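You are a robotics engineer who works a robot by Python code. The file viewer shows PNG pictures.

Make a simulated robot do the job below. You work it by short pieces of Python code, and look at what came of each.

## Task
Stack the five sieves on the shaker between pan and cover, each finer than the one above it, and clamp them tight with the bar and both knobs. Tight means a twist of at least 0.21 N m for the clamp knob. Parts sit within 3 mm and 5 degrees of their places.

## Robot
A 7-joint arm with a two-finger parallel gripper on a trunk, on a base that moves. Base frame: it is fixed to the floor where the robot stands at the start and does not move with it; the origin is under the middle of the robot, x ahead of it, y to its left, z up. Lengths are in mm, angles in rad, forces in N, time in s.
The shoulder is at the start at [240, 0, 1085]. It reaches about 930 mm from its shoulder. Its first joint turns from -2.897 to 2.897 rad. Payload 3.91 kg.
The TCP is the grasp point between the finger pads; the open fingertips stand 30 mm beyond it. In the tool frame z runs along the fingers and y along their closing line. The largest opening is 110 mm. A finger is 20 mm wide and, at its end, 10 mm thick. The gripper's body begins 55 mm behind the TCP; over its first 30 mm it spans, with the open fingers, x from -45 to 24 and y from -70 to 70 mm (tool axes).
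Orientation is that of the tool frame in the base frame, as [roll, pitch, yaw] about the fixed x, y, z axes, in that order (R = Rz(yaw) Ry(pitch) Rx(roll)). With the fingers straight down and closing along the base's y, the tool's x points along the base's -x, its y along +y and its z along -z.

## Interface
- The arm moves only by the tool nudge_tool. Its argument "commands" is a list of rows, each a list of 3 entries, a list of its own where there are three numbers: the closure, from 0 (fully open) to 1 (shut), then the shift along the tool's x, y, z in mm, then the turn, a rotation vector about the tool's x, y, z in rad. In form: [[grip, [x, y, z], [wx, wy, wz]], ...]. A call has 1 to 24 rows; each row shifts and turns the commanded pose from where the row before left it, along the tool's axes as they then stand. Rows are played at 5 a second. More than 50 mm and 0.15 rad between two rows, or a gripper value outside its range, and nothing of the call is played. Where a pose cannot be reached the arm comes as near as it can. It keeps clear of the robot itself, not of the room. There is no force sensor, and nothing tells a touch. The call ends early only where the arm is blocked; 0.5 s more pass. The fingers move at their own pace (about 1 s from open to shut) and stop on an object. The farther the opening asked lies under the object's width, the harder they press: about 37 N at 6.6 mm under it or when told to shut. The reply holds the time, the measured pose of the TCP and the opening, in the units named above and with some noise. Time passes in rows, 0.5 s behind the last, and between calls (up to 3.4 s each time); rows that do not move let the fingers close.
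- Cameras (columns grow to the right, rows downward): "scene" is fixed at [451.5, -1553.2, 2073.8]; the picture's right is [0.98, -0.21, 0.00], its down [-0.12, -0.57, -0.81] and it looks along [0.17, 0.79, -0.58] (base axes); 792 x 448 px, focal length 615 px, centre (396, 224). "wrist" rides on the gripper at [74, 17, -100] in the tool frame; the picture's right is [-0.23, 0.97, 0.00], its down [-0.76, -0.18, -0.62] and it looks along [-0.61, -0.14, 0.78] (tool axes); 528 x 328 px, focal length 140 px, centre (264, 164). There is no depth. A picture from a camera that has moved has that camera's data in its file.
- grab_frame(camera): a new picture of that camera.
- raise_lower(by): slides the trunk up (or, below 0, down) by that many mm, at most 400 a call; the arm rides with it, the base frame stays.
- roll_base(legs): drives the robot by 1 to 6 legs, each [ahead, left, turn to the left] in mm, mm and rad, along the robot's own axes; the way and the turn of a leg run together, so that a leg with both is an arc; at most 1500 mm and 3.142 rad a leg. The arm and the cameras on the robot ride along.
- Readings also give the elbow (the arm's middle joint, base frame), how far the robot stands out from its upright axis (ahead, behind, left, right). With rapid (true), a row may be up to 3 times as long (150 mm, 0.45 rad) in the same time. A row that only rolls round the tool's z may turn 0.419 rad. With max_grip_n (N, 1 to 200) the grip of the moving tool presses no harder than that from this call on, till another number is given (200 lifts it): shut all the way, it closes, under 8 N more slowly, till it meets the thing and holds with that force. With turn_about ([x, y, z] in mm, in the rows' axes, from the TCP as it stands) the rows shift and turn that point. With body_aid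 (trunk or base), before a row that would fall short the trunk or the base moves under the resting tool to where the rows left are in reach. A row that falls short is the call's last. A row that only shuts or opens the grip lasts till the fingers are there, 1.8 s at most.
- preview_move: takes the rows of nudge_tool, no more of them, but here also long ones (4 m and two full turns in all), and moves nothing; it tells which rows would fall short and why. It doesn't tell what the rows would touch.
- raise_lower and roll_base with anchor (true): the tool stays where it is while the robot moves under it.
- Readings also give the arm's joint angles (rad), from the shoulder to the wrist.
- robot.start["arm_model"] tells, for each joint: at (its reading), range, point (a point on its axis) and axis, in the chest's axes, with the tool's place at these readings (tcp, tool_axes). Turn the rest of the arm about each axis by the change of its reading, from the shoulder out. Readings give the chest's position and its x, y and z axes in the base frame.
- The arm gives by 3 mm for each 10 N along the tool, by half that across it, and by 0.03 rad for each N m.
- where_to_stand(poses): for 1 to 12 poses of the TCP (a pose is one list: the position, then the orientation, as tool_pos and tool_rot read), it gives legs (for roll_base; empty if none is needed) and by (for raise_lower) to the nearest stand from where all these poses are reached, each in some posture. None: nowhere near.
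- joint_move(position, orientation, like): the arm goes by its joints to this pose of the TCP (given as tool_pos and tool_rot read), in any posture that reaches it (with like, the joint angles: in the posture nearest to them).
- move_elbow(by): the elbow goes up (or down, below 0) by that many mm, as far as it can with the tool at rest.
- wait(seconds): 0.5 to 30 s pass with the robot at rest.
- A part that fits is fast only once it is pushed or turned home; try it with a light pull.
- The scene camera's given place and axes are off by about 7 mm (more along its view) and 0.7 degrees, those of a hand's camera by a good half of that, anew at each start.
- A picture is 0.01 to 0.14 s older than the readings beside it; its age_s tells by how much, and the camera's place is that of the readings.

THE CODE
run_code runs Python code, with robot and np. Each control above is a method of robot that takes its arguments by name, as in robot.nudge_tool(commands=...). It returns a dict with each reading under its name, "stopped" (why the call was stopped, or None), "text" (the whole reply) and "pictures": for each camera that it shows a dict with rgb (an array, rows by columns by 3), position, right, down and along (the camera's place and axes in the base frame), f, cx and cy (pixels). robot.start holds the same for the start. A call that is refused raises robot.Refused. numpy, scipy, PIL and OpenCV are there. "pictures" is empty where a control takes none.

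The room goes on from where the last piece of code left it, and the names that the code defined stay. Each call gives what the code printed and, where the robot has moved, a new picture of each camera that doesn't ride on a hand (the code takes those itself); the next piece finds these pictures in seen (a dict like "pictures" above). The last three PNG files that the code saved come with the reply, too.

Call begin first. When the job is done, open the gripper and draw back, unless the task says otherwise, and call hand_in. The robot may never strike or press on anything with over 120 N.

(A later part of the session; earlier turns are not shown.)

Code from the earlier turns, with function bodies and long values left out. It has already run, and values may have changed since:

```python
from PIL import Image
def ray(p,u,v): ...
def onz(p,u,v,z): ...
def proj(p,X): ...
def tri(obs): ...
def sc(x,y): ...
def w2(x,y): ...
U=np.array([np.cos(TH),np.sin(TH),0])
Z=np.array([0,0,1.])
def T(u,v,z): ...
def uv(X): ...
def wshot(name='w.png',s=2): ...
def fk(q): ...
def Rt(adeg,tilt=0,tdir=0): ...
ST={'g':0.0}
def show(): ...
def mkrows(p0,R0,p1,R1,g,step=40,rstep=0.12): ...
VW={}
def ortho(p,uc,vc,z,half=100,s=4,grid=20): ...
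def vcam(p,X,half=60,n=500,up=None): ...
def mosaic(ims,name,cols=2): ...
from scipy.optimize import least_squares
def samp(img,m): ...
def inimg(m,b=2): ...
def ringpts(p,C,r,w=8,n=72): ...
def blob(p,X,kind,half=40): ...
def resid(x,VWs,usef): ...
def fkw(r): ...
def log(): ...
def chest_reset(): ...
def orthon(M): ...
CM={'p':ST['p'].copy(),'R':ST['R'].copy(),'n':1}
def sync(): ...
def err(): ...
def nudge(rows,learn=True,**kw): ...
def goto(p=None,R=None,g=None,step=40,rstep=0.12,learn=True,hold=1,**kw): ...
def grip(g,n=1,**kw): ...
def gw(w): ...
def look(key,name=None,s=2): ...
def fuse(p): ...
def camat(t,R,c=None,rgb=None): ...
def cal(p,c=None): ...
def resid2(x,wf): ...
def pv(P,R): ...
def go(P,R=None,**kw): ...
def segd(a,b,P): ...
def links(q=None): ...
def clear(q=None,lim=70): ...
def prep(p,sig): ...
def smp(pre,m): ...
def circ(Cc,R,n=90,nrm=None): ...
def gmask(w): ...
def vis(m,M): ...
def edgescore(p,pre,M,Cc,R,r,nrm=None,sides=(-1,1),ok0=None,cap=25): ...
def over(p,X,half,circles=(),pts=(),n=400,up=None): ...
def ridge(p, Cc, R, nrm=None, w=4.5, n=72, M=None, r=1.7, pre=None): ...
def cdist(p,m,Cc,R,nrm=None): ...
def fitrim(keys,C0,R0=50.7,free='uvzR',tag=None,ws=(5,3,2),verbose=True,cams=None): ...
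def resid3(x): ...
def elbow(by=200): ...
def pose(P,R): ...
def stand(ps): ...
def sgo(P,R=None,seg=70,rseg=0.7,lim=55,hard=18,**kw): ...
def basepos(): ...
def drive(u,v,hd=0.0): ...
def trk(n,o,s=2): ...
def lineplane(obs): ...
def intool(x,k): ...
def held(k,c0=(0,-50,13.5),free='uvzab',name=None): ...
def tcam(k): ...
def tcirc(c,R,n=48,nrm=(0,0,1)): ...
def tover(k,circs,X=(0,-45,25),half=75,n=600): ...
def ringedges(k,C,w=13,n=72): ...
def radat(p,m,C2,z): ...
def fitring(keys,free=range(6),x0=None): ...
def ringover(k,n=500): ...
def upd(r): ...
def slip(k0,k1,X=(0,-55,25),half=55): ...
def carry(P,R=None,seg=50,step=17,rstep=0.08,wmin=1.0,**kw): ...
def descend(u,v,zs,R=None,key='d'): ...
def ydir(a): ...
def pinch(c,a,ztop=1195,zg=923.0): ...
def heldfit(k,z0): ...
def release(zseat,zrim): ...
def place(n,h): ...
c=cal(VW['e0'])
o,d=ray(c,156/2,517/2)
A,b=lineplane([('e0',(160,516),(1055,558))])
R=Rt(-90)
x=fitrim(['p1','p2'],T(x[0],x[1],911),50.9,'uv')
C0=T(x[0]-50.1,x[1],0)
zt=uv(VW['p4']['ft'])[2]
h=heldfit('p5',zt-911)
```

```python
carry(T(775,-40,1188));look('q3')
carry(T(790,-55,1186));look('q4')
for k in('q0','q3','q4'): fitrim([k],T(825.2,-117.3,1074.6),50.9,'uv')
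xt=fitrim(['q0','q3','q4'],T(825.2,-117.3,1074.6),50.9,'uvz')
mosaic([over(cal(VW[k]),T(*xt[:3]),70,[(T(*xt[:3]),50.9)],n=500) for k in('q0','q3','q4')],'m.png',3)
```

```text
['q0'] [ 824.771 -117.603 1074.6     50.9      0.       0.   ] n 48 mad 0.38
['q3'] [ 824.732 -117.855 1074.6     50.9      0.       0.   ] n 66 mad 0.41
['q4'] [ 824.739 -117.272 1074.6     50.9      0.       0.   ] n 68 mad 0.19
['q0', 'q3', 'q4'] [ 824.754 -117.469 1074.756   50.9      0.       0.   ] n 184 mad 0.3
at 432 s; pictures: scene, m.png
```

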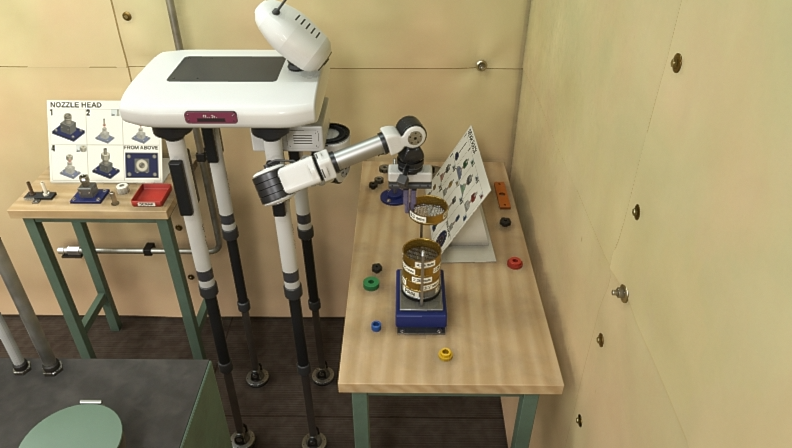

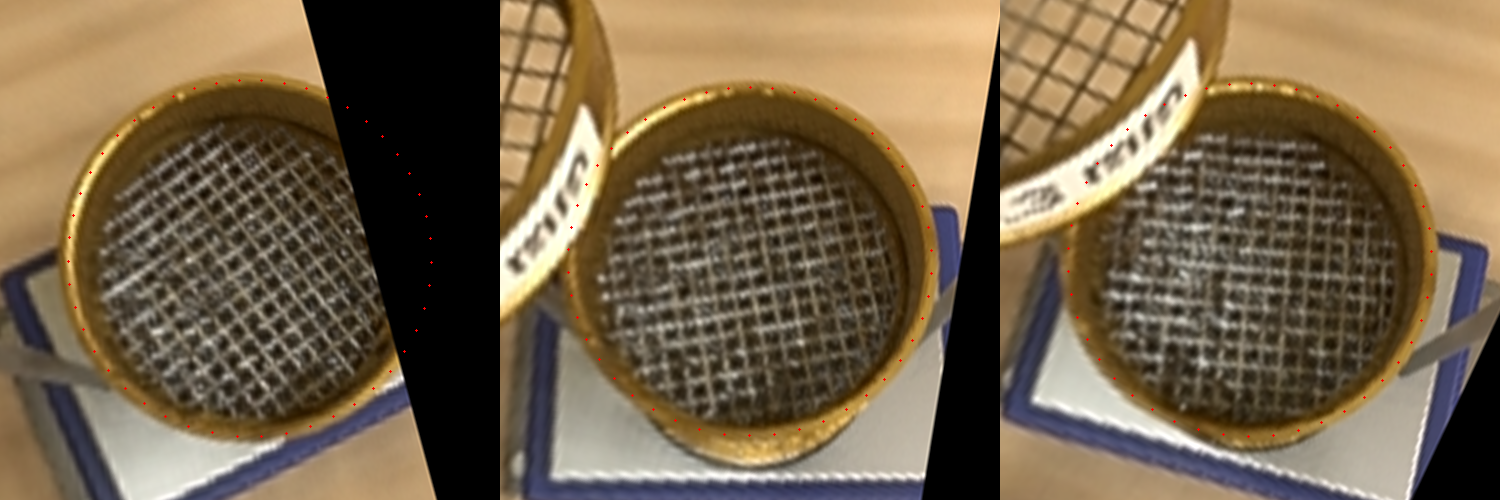

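```python
CU,CV=824.9,-117.4
zs,zrim=place(5,h)
```

```text
uvz [ 774.4 -117.1 1130.1] a -90.0 zdir [-0.001 -0.004 -1.   ] w 3.0 q [ 2.04  1.79 -1.19  2.07 -1.2   1.79  1.69] elb [ 426. -127. 1243.] stop None t 435.1
held [ -0.226 -50.265  11.215] (array([-0.2,  0.3,  0.3]), array([-0.16,  0.03,  0.03]))
1120.8 err [-0.2 -0.1 -0.1] rot [-0.04  0.06 -0.01] w 3.0
1116.8 err [-0.4 -0.3 -1. ] rot [-0.11  0.07 -0.04] w 3.0
1113.8 err [-0.2 -0.1 -0.3] rot [-0.11  0.09  0.01] w 3.0
1111.8 err [-0.3 -0.1  1.2] rot [ 0.05 -0.11 -0.02] w 3.0
1109.8 err [-0.2 -0.4  2.9] rot [ 0.03 -0.12 -0.06] w 3.0
1107.8 err [-0.4 -0.4  4.4] rot [ 0.03 -0.15 -0.06] w 3.0
held up
expected seat 1111.7829687848787
at 439 s; pictures: scene, q.png, m.png
```

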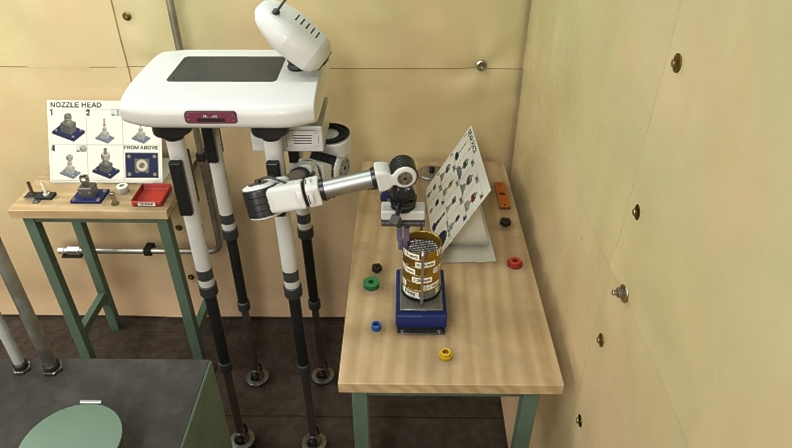

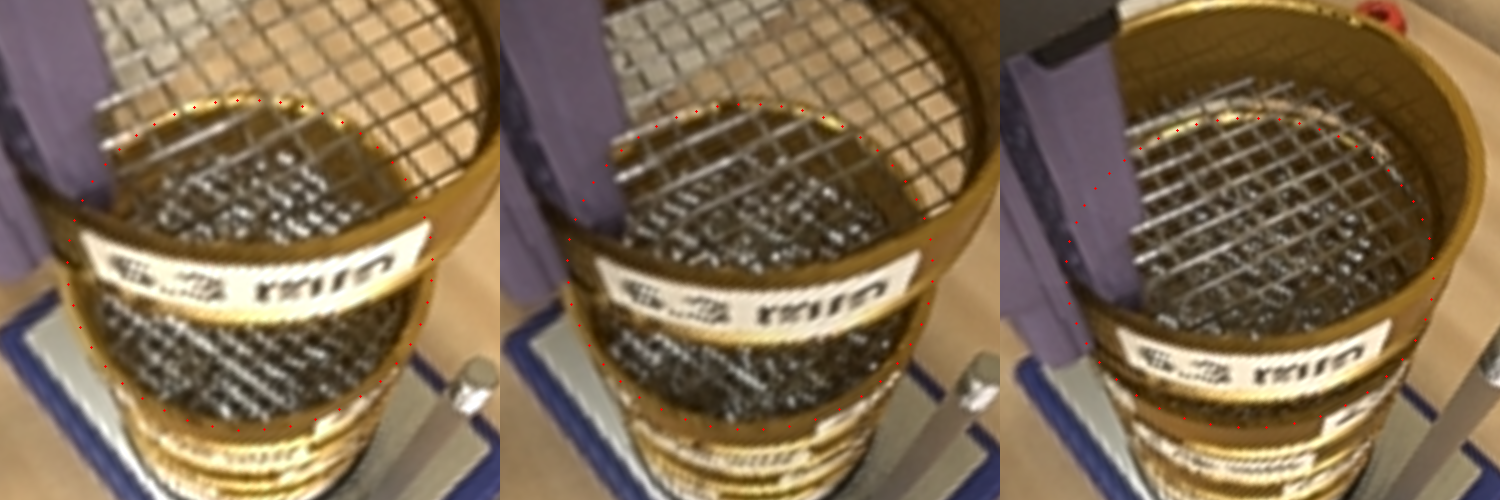

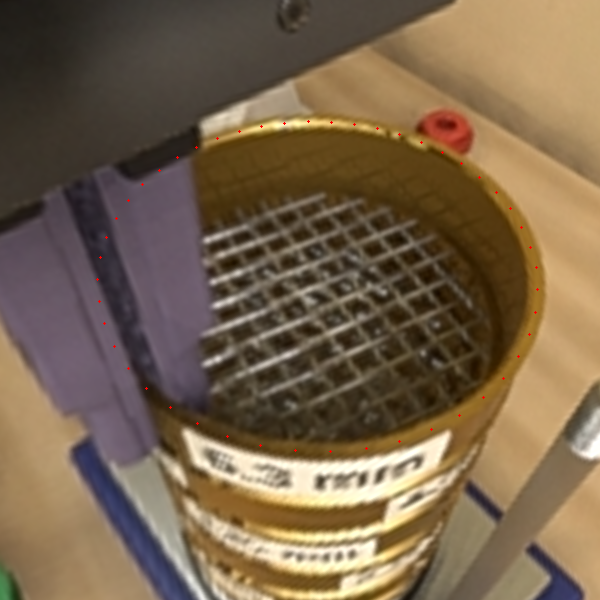

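```python
xs=release(zs+1,zrim)
sgo(T(830,200,1200),Rt(-60));sgo(T(880,605,1150),Rt(-60));elbow();show()
assert sgo(T(884,612,1030),Rt(-60),g=gw(40));elbow();show();print(clear());look('c1')
assert sgo(T(884,620,965),Rt(-60));elbow();show();print(clear());look('c2','w1.png')
mosaic([ortho(cal(VW[k]),884,613,888,65,4) for k in('c1','c2','p0','p2')],'m.png')
```

```text
['r1', 'r2'] [ 823.846 -116.877 1101.146   50.9     -0.003    0.031] n 102 mad 0.21
['r1', 'r2'] [ 823.98 -116.94 1100.95   50.9     0.      0.  ] n 102 mad 0.37
uvz [ 880.2  605.8 1150.2] a -60.1 zdir [-0.    -0.002 -1.   ] w 20.0 q [-0.02  2.15 -1.63  1.57 -0.98  1.52  2.62] elb [ 851.  248. 1353.] stop None t 454.7
uvz [ 884.8  613.  1029.3] a -59.8 zdir [ 0.001  0.004 -1.   ] w 39.9 q [-0.1   2.15 -1.93  1.67 -0.99  1.21  2.61] elb [ 851.  266. 1343.] stop None t 457.6
{}
uvz [884.5 619.6 964.7] a -59.8 zdir [ 0.001  0.004 -1.   ] w 39.9 q [-0.22  2.16 -2.16  1.68 -0.94  1.02  2.58] elb [ 845.  302. 1338.] stop None t 459.7
{}
at 460 s; pictures: scene, r.png, w1.png, m.png
```

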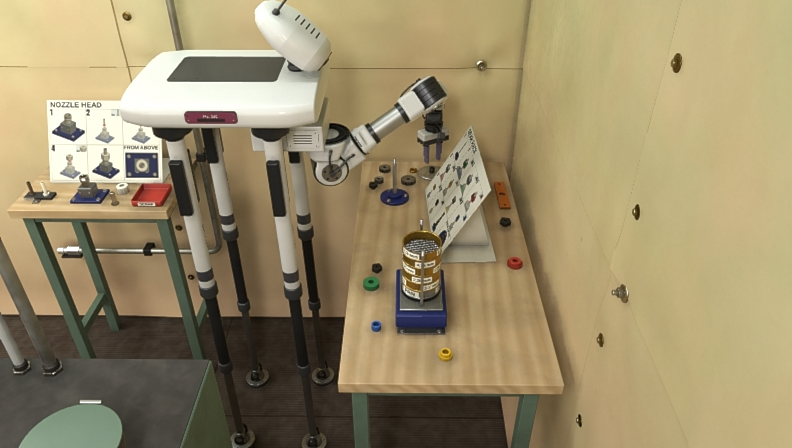

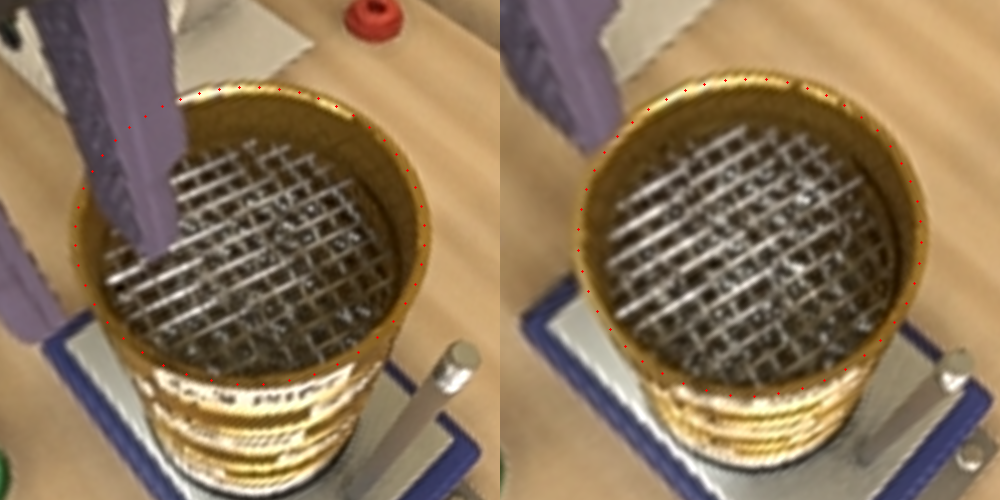

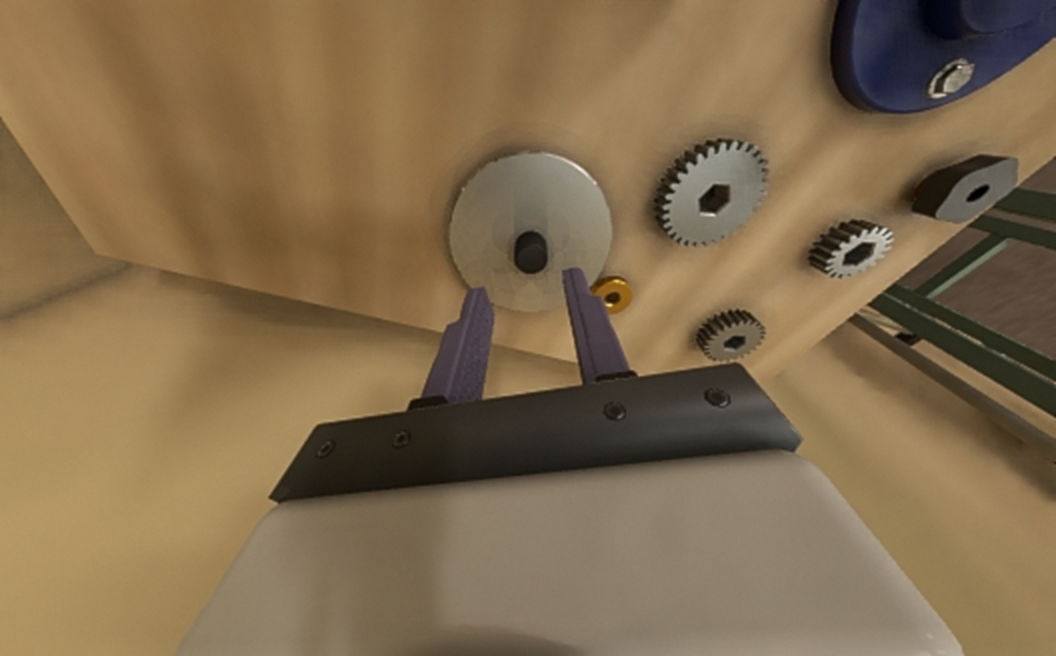

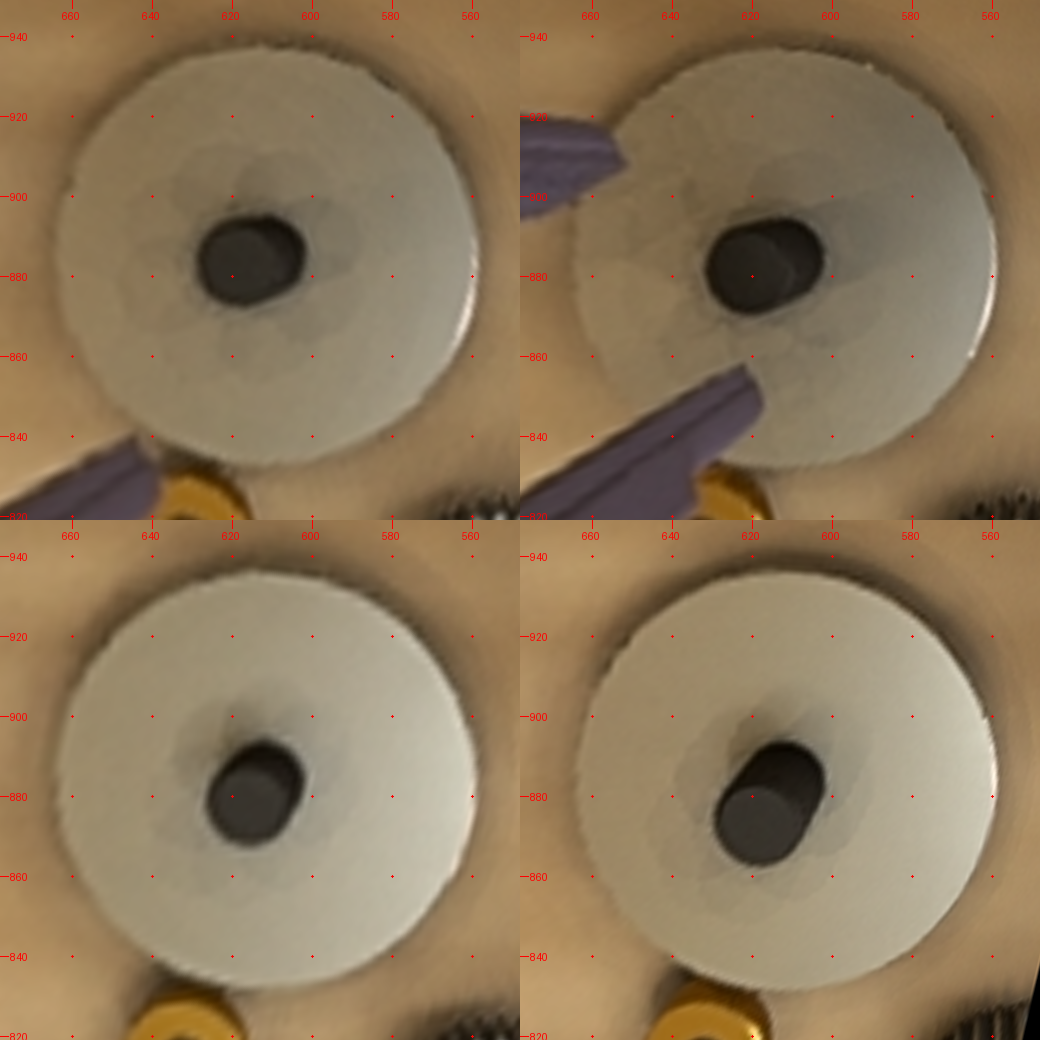

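```python
R=Rt(-60)
goto(T(884.5,611.3,950),R,step=15)
goto(T(884.5,611.3,921.5),R,step=10);look('c3');show();print(err(),clear())
grip(1,3);look('c4');print(ST['w'])
goto(CM['p']+Z*8,step=4);look('c5');print(ST['w'])
fuse(VW['c4']);zc=uv(VW['c4']['ft'])[2];print(uv(VW['c4']['ft']))
mosaic([tover(k,[((0,0,zc-888),52.3),((0,0,zc-888),9.7)],X=(0,0,30),half=65,n=500) for k in('c3','c4','c5')],'m.png',3)
```

```text
uvz [884.9 609.7 922. ] a -59.9 zdir [ 0.     0.003 -1.   ] w 39.9 q [-0.17  2.02 -2.09  1.7  -1.13  1.04  2.68] elb [ 871.  290. 1292.] stop None t 461.4
(array([ 0.3, -1.4,  0.4]), array([ 0.14, -0.01,  0.11])) {}
19.8
19.8
[884.69  610.547 921.937]
at 464 s; pictures: scene, m.png
```

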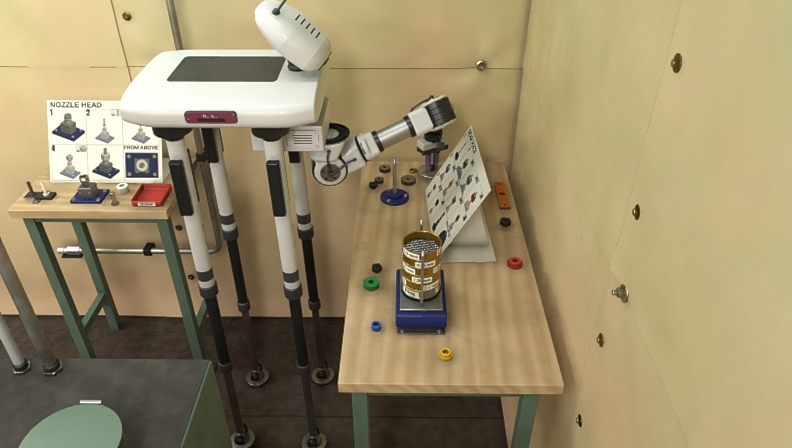

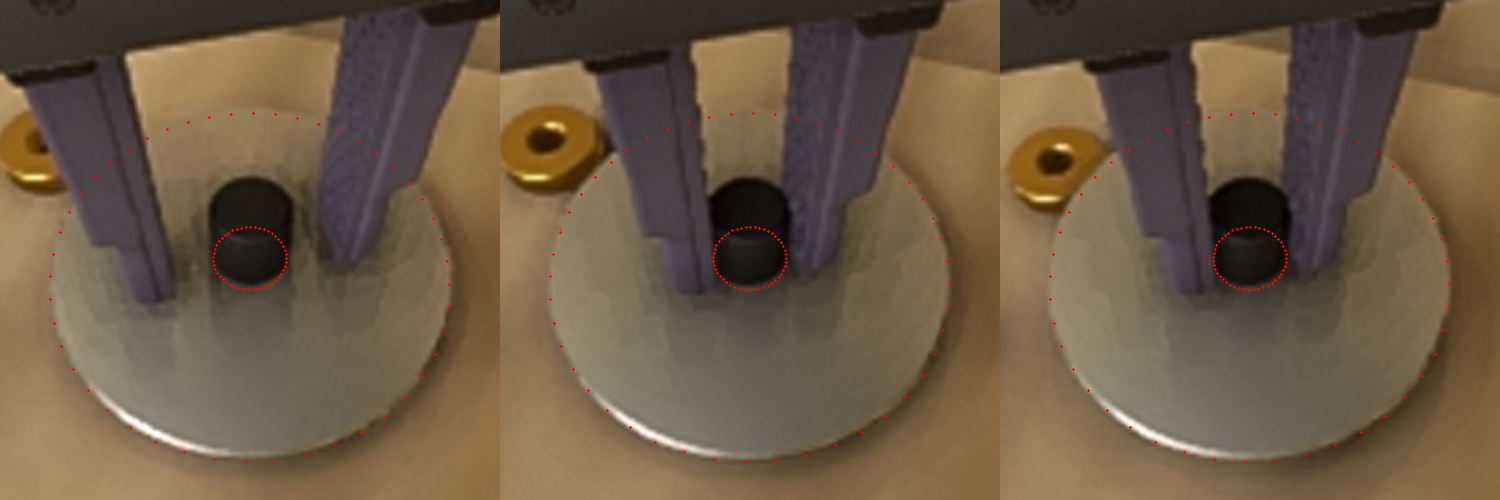

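```python
carry(T(884,611,1100),wmin=15);carry(T(850,560,1190),Rt(-70),wmin=15);carry(T(830,200,1190),wmin=15)
carry(T(825,-10,1190),Rt(-90),wmin=15);look('q0')
carry(T(825,-35,1190),wmin=15);look('q3','w1.png');carry(T(845,-40,1190),wmin=15);look('q4');show()
for k in('q0','q3','q4'): fitrim([k],T(824.6,-117.3,1100.7),50.9,'uv')
xt=fitrim(['q0','q3','q4'],T(824.6,-117.3,1100.7),50.9,'uvz')
mosaic([over(cal(VW[k]),T(*xt[:3]),70,[(T(*xt[:3]),50.9)],n=500) for k in('q3','q4')]+[tover('q4',[((-0.8,0,33.5),52.3),((-0.8,0,33.5),10)],X=(0,0,30),half=65,n=500)],'m.png',3)
```

```text
uvz [ 844.8  -39.4 1190.1] a -89.9 zdir [ 0.001 -0.006 -1.   ] w 19.8 q [ 1.79  1.91 -1.11  2.   -1.06  1.82  1.93] elb [ 511. -130. 1288.] stop None t 486.5
['q0'] [ 823.916 -116.871 1100.7     50.9      0.       0.   ] n 39 mad 0.11
['q3'] [ 824.363 -117.551 1100.7     50.9      0.       0.   ] n 47 mad 0.26
['q4'] [ 823.925 -116.952 1100.7     50.9      0.       0.   ] n 46 mad 0.28
['q0', 'q3', 'q4'] [ 824.014 -117.156 1101.076   50.9      0.       0.   ] n 130 mad 0.29
at 487 s; pictures: scene, w1.png, m.png
```

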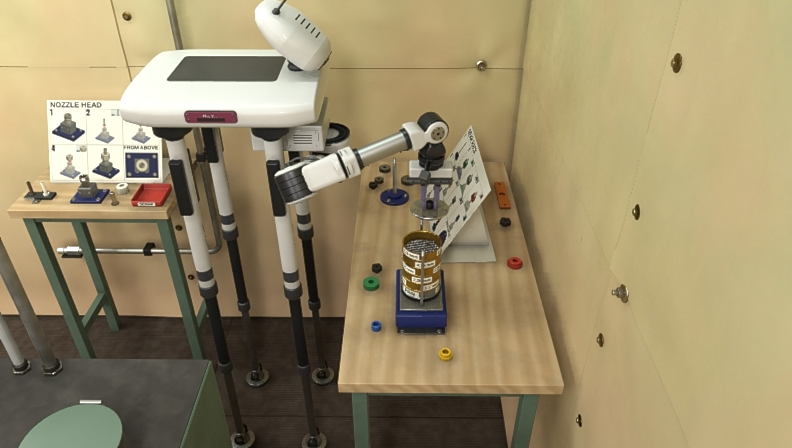

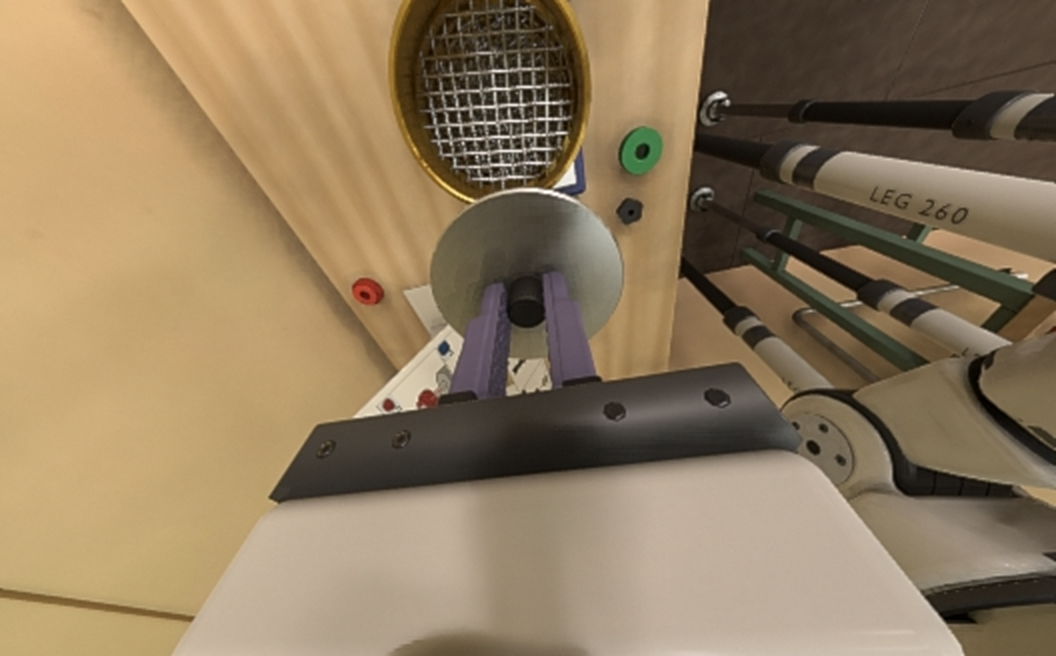

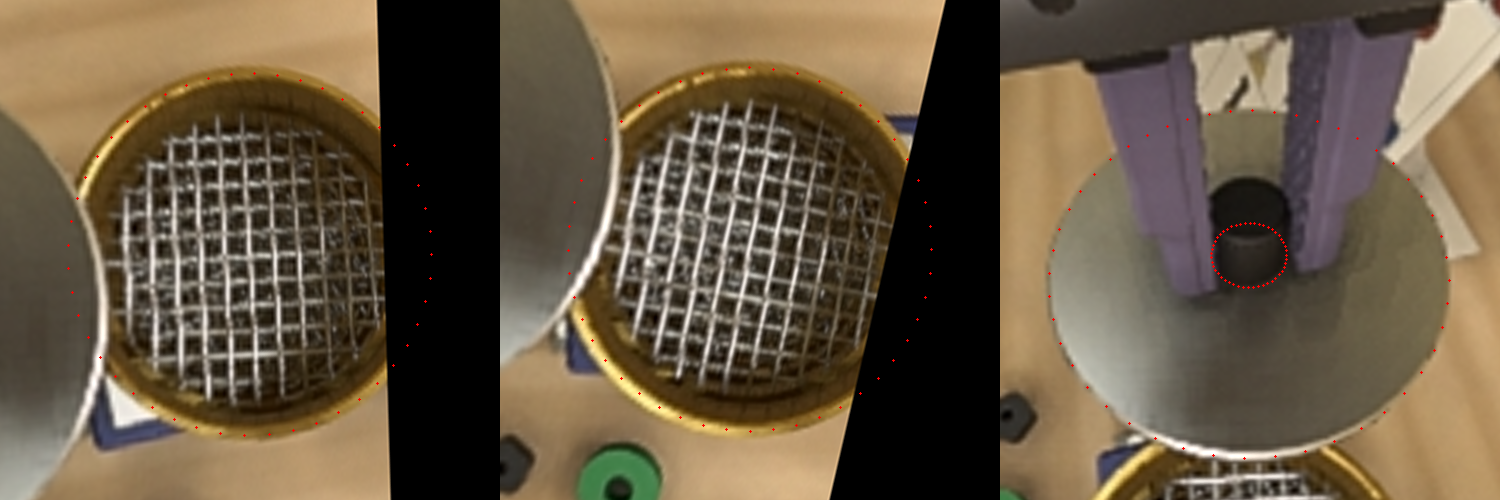

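```python
carry(T(824.4,-118.0,1190),wmin=15);carry(T(824.4,-118.0,1156),wmin=15);print(err())
descend(824.4,-118.0,[1148,1144,1141,1139,1137,1135,1133])
tover('d',[((-0.8,0,33.5),52.3)],X=(0,0,30),half=75,n=600).save('m.png')
```

```text
(array([ 0.3,  0.7, -0.6]), array([-0.17,  0.01, -0.06]))
1148 err [-0.2  0.6 -0.1] rot [-0.13  0.05  0.04] w 19.8
1144 err [-0.2  0.3 -0.1] rot [-0.13  0.01 -0.02] w 19.8
1141 err [0.7 0.6 0.4] rot [-0.13 -0.01  0.03] w 19.8
1139 err [-0.2  1.3  1.3] rot [-0.18 -0.05  0.09] w 19.8
1137 err [-0.4  1.3  1.1] rot [-0.04 -0.05  0.06] w 19.8
1135 err [-0.4  1.   2.4] rot [-0.01 -0.08  0.07] w 19.8
1133 err [-0.2  0.7  4.1] rot [ 0.01 -0.01  0.04] w 19.8
held up
at 493 s; pictures: scene, m.png
```

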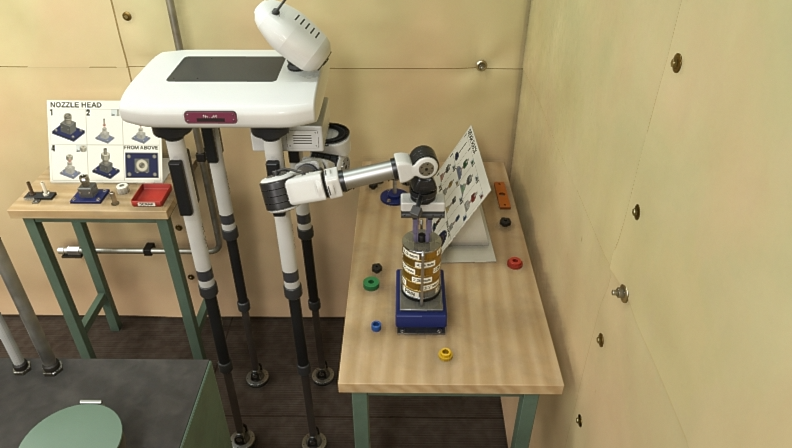

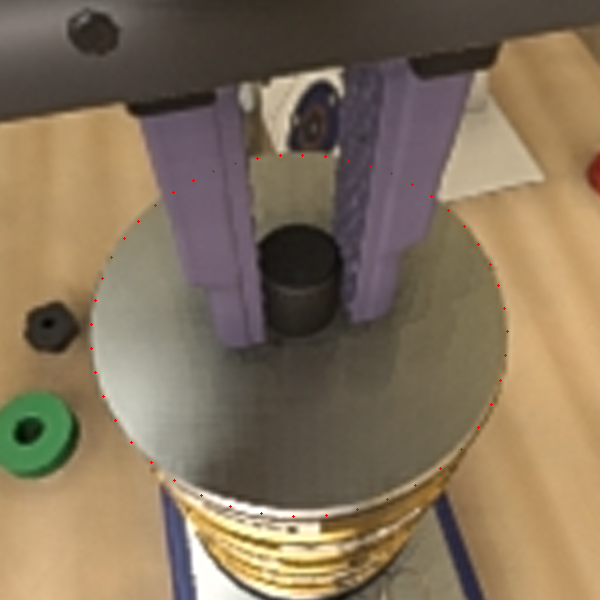

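```python
goto(T(824.4,-118,1137.6),step=4,learn=False);grip(gw(44),2)
goto(T(824.4,-118,1185),step=15);grip(0,2)
ims=[]
for k,P,a in(('t1',T(825,-118,1178),-90),('t2',T(815,-118,1178),0),('t3',T(825,-118,1178),90),('t4',T(835,-118,1178),170)):
    if sgo(P,Rt(a)): look(k);show()
mosaic([ortho(cal(VW[k]),825,-117,1126,90,3.6,10) for k in('t1','t2','t3','t4') if k in VW],'m.png')
```

```text
uvz [ 825.2 -117.3 1177.7] a -90.0 zdir [ 0.001 -0.004 -1.   ] w 110.0 q [ 1.9   1.9  -1.19  1.89 -1.13  1.81  1.69] elb [ 475. -128. 1284.] stop None t 498.4
uvz [ 814.1 -117.2 1177.9] a -0.2 zdir [-0.  0. -1.] w 110.0 q [ 1.92  1.87 -1.16  1.91 -1.13  1.83  0.13] elb [ 469. -133. 1278.] stop None t 502.9
uvz [ 825.  -117.4 1179.5] a 90.0 zdir [ 0.    -0.001 -1.   ] w 110.0 q [ 1.88  1.87 -1.16  1.89 -1.14  1.84 -1.44] elb [ 479. -133. 1274.] stop None t 507.1
uvz [ 833.9 -117.7 1177.8] a 170.1 zdir [ 0.     0.001 -1.   ] w 110.0 q [ 1.84  1.84 -1.16  1.87 -1.17  1.87 -2.81] elb [ 491. -136. 1265.] stop None t 510.4
at 510 s; pictures: scene, m.png
```

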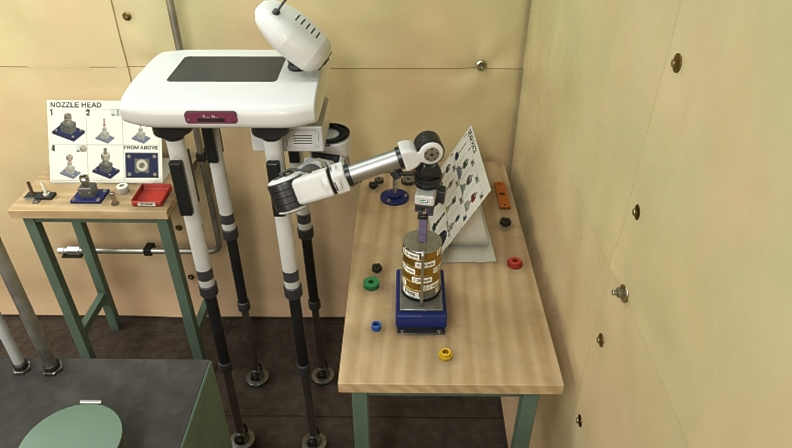

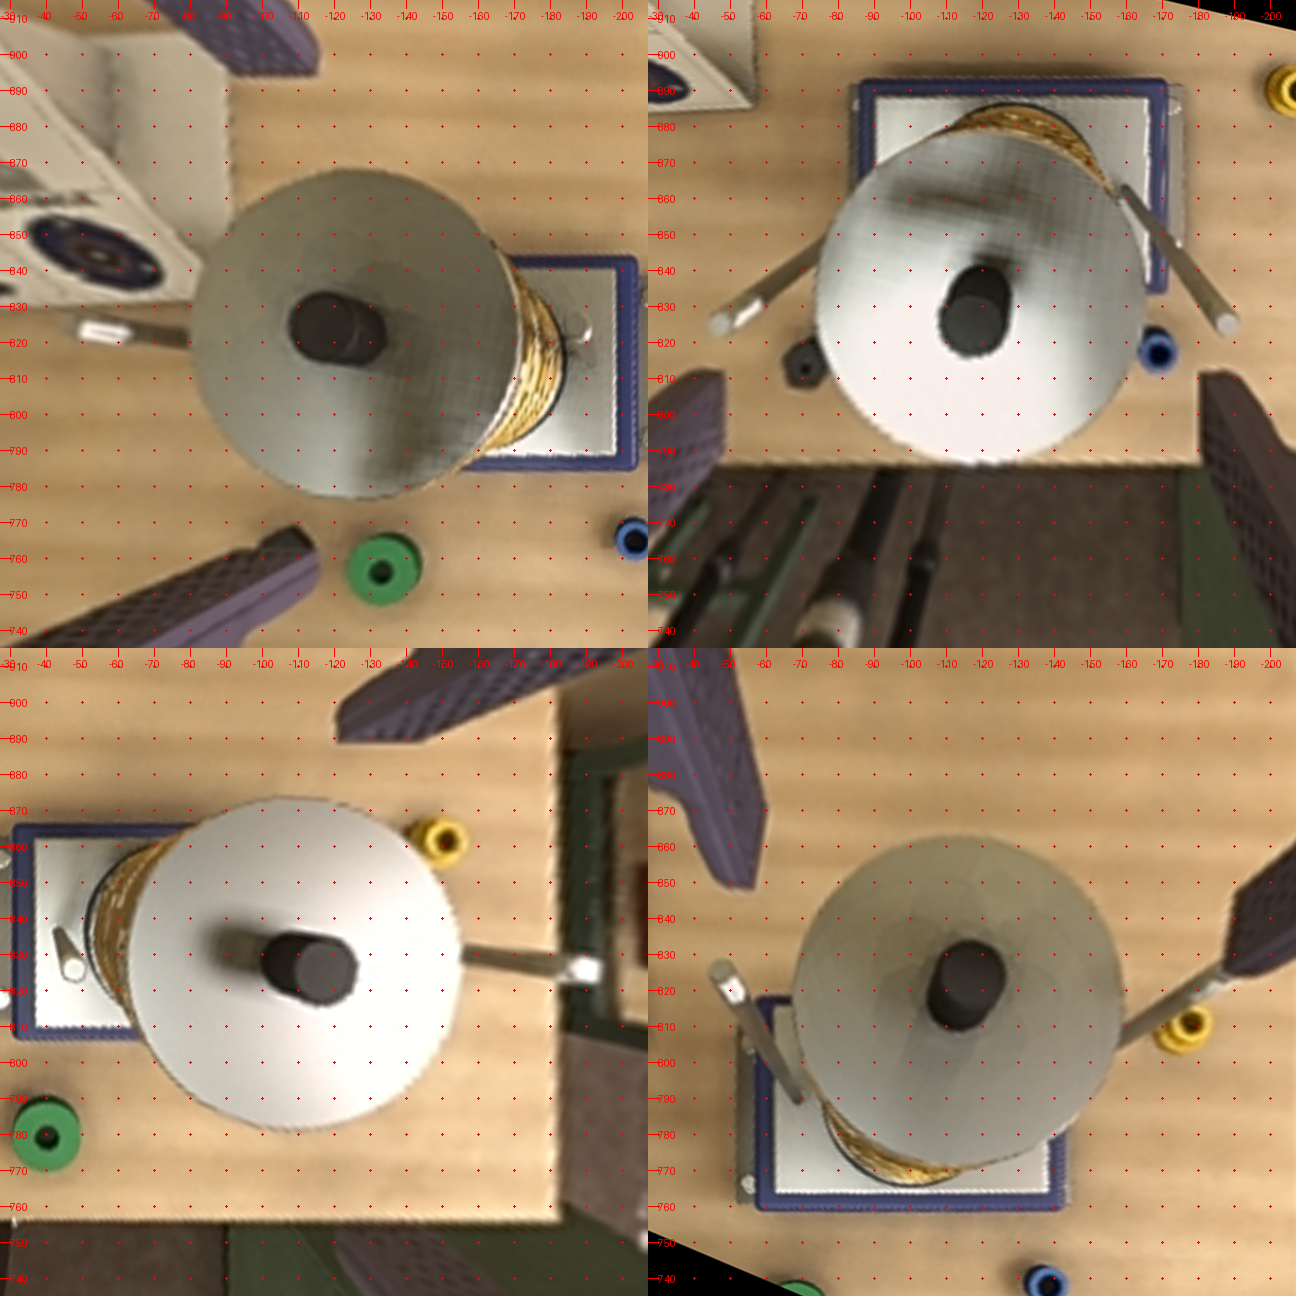

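```python
ims=[]
for ks,c in((('s','u','t','q0'),(699,20)),(('c2','c1','e0','x'),(660,511)),(('k','n','z','y'),(1120,277))):
    for k in ks: ims.append(ortho(cal(VW[k]),c[0],c[1],899,30,5.5,10))
mosaic(ims,'m.png',4)
```

```text
at 510 s; pictures: m.png
```

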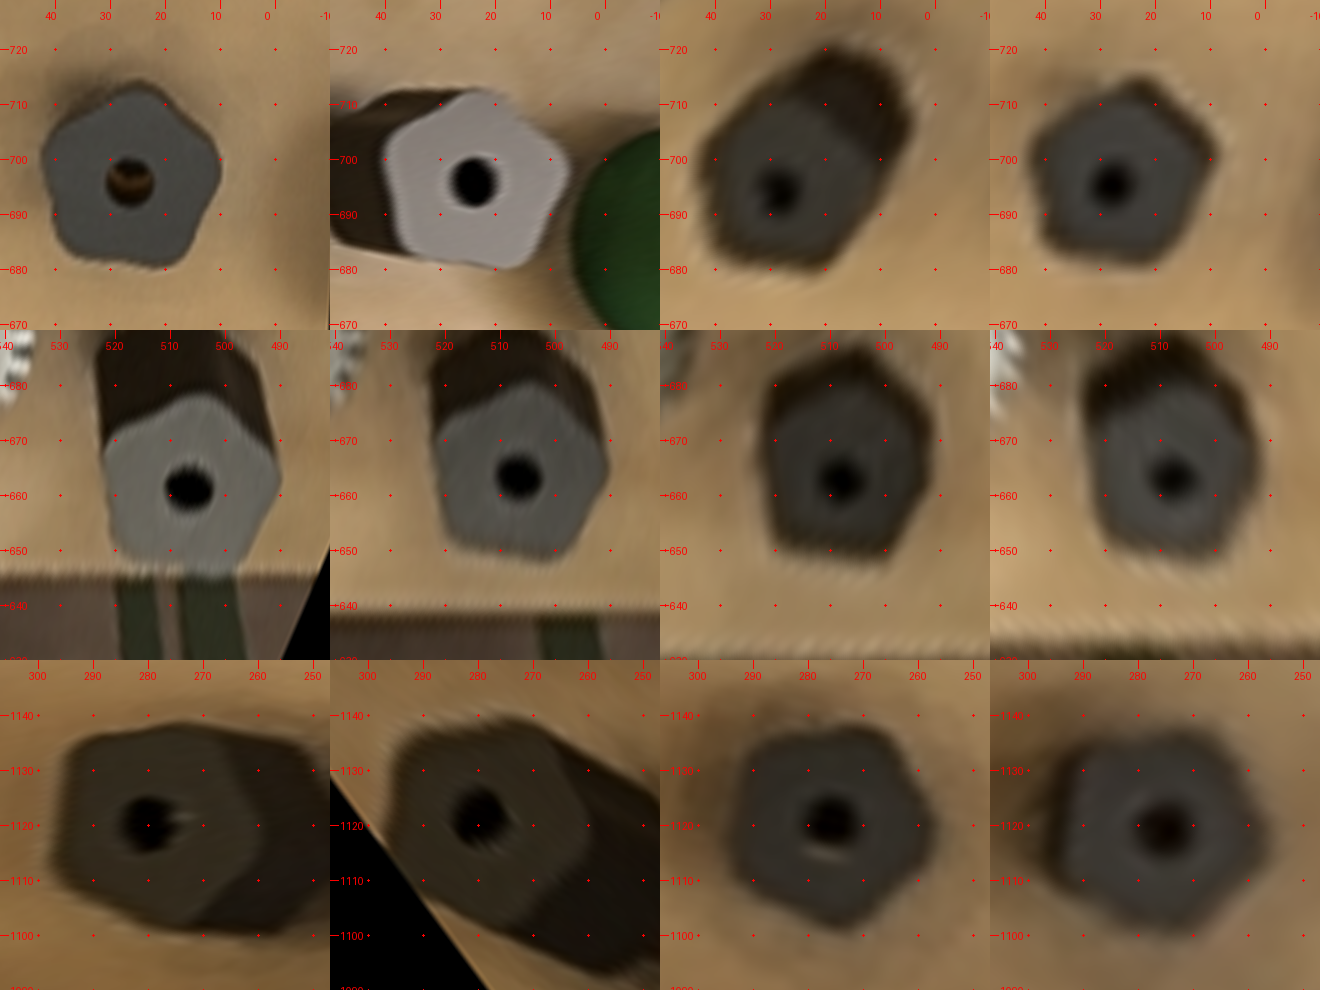

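```python
sgo(T(850,-60,1225),Rt(120));sgo(T(900,250,1225),Rt(90),g=gw(88));show()
drive(392,200);show()
sgo(T(1040,420,1225),Rt(90));show();look('b0','w1.png')
sgo(T(1040,420,1225),Rt(-10));show();look('b1','w2.png')
sgo(T(1040,420,1225),Rt(-70));show();look('b2','w3.png')
```

```text
uvz [ 898.4  248.9 1224.8] a 89.8 zdir [-0.002 -0.    -1.   ] w 87.9 q [ 1.07  2.05 -1.06  2.01 -0.91  1.78 -0.42] elb [ 729.  -56. 1336.] stop None t 517.6
base (array([389.25 , 202.942]), 0.012999999999999984) None dt 1.5
uvz [ 978.9  249.5 1225.9] a 89.8 zdir [-0.001 -0.    -1.   ] w 87.9 q [ 1.07  2.05 -1.06  2.01 -0.91  1.78 -0.42] elb [ 812.  -55. 1337.] stop None t 519.1
uvz [1038.6  420.2 1224.2] a 89.8 zdir [-0.002  0.    -1.   ] w 87.9 q [ 0.48  2.07 -1.28  1.66 -1.04  1.78 -0.24] elb [ 924.   90. 1338.] stop None t 521.9
uvz [1040.4  419.6 1225.6] a -9.9 zdir [ 0.001  0.003 -1.   ] w 87.9 q [ 0.48  2.06 -1.27  1.66 -1.04  1.79  1.49] elb [ 923.   86. 1335.] stop None t 526.4
uvz [1040.2  420.1 1225.5] a -70.1 zdir [ 0.002 -0.001 -1.   ] w 87.9 q [ 0.48  2.06 -1.27  1.66 -1.04  1.79  2.55] elb [ 927.   90. 1334.] stop None t 529.2
at 529 s; pictures: scene, w1.png, w2.png, w3.png
```

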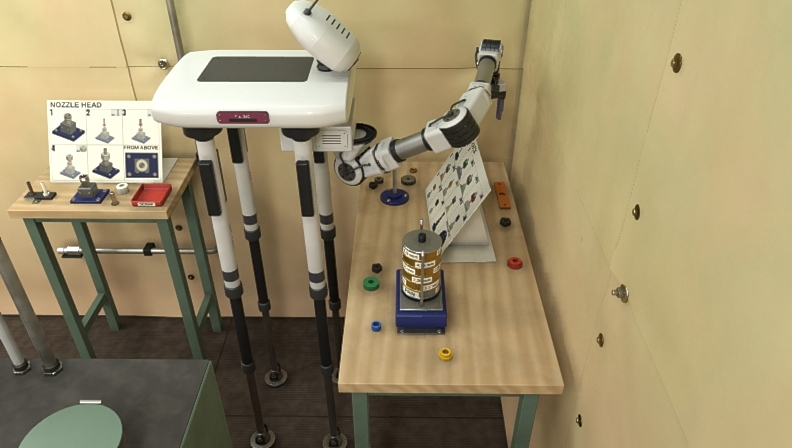

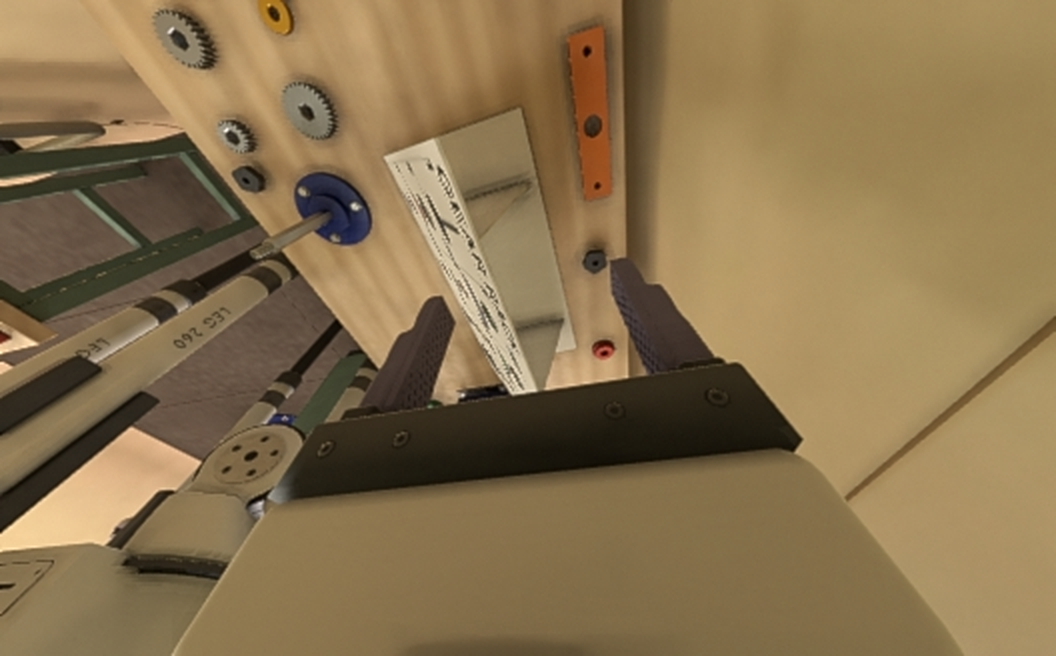

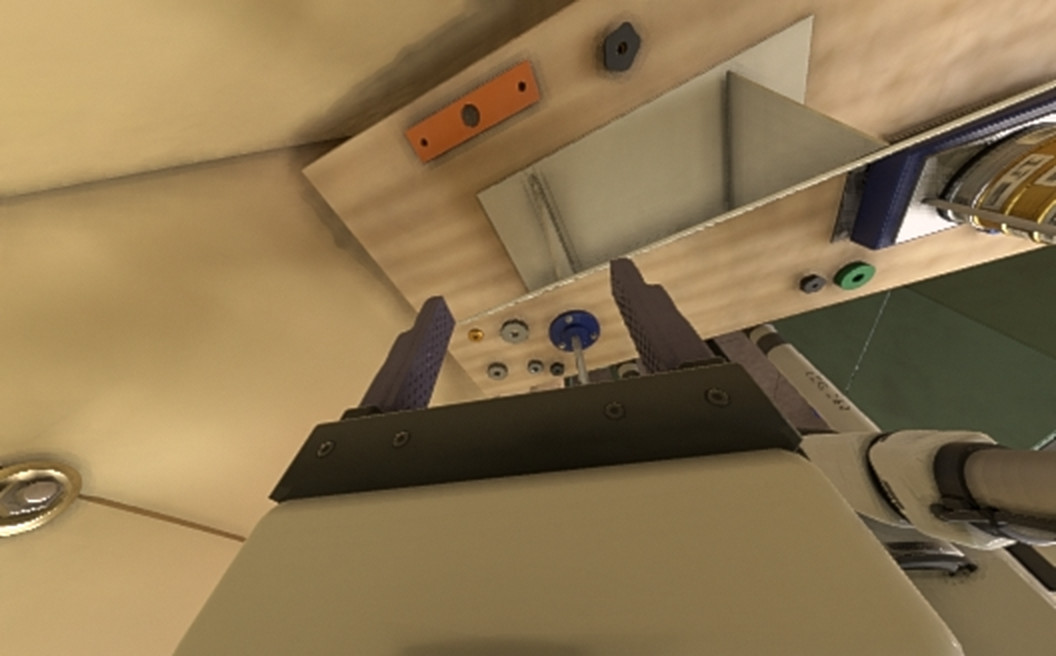

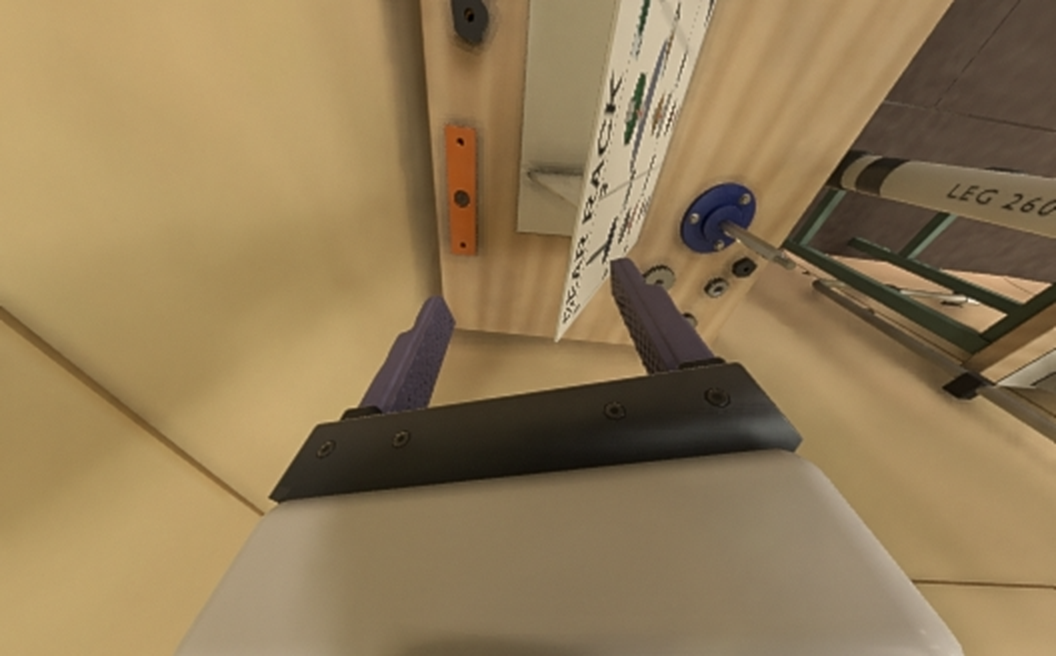

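```python
A,b=lineplane([('b1',(0,203),(330,143)),('z',(0,152),(300,127)),('e0',(156,517),(300,362))]);print('corner',np.linalg.lstsq(A[:,:2],b-A[:,2]*1100,rcond=None)[0],A,b)
obs=[('x',(840,488),(1055,337)),('y',(1050,20),(968,590)),('d',(0,563),(205,602)),('b0',(848,497),(1055,320)),('b2',(0,308),(262,512)),('e0',(0,442),(156,517)),('q0',(0,597),(190,623))][:6]
def fw(x):
    out=[]
    for k,p1,p2 in obs:
        for pp in(p1,p2):
            X=uv(onz(cal(VW[k]),pp[0]/2,pp[1]/2,x[2]));o=uv(cal(VW[k])['position'])
            out.append((X[0]-x[0]-x[1]*(X[1]-450))*abs(o[2]-x[2])/np.linalg.norm(X-o))
    return out
o=least_squares(fw,[1200,0,1255]);print(o.x,np.round(o.fun,1))
mosaic([ortho(cal(VW[k]),1133,459,887,100,3,10).crop((0,200,600,400)).resize((1200,400),Image.BICUBIC) for k in('b0','b1','b2')],'m.png',1)
```

```text
corner [1213.436  757.903] [[-0.967  0.256  0.003]
 [-0.986  0.165  0.004]
 [-0.741  0.671  0.015]] [ -973.008 -1069.459  -374.672]
[1306.314    0.108 1202.819] [ 13.1   7.6 -20.2  10.1 -17.4 -15.9  11.9   8.2   5.   -5.4   7.7   1. ]
at 529 s; pictures: m.png
```

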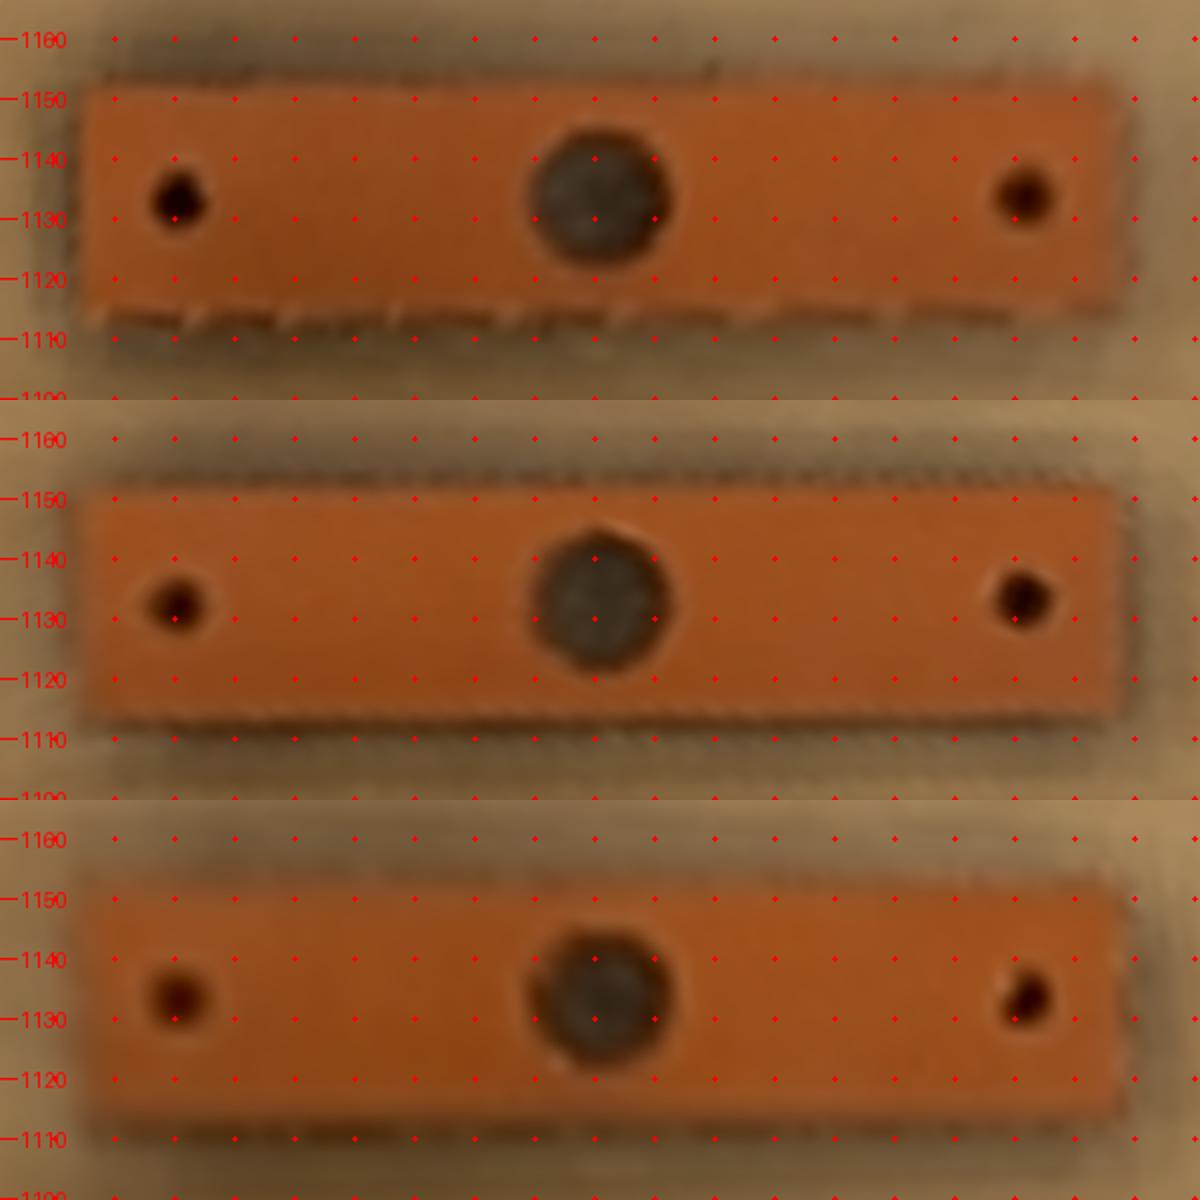

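```python
obs=[o_ for o_ in obs if o_[0]!='d']
o=least_squares(fw,[1200,0,1255]);print(o.x,np.round(o.fun,1))
print(pv(T(1125,459,912),Rt(90)))
```

```text
[1210.821   -0.02  1251.838] [ 0.6  0.3 -0.4 -0.7 -0.4  0.6  0.4  0.6 -0.6 -1.2]
every row is in reach
at 529 s; pictures: scene
```

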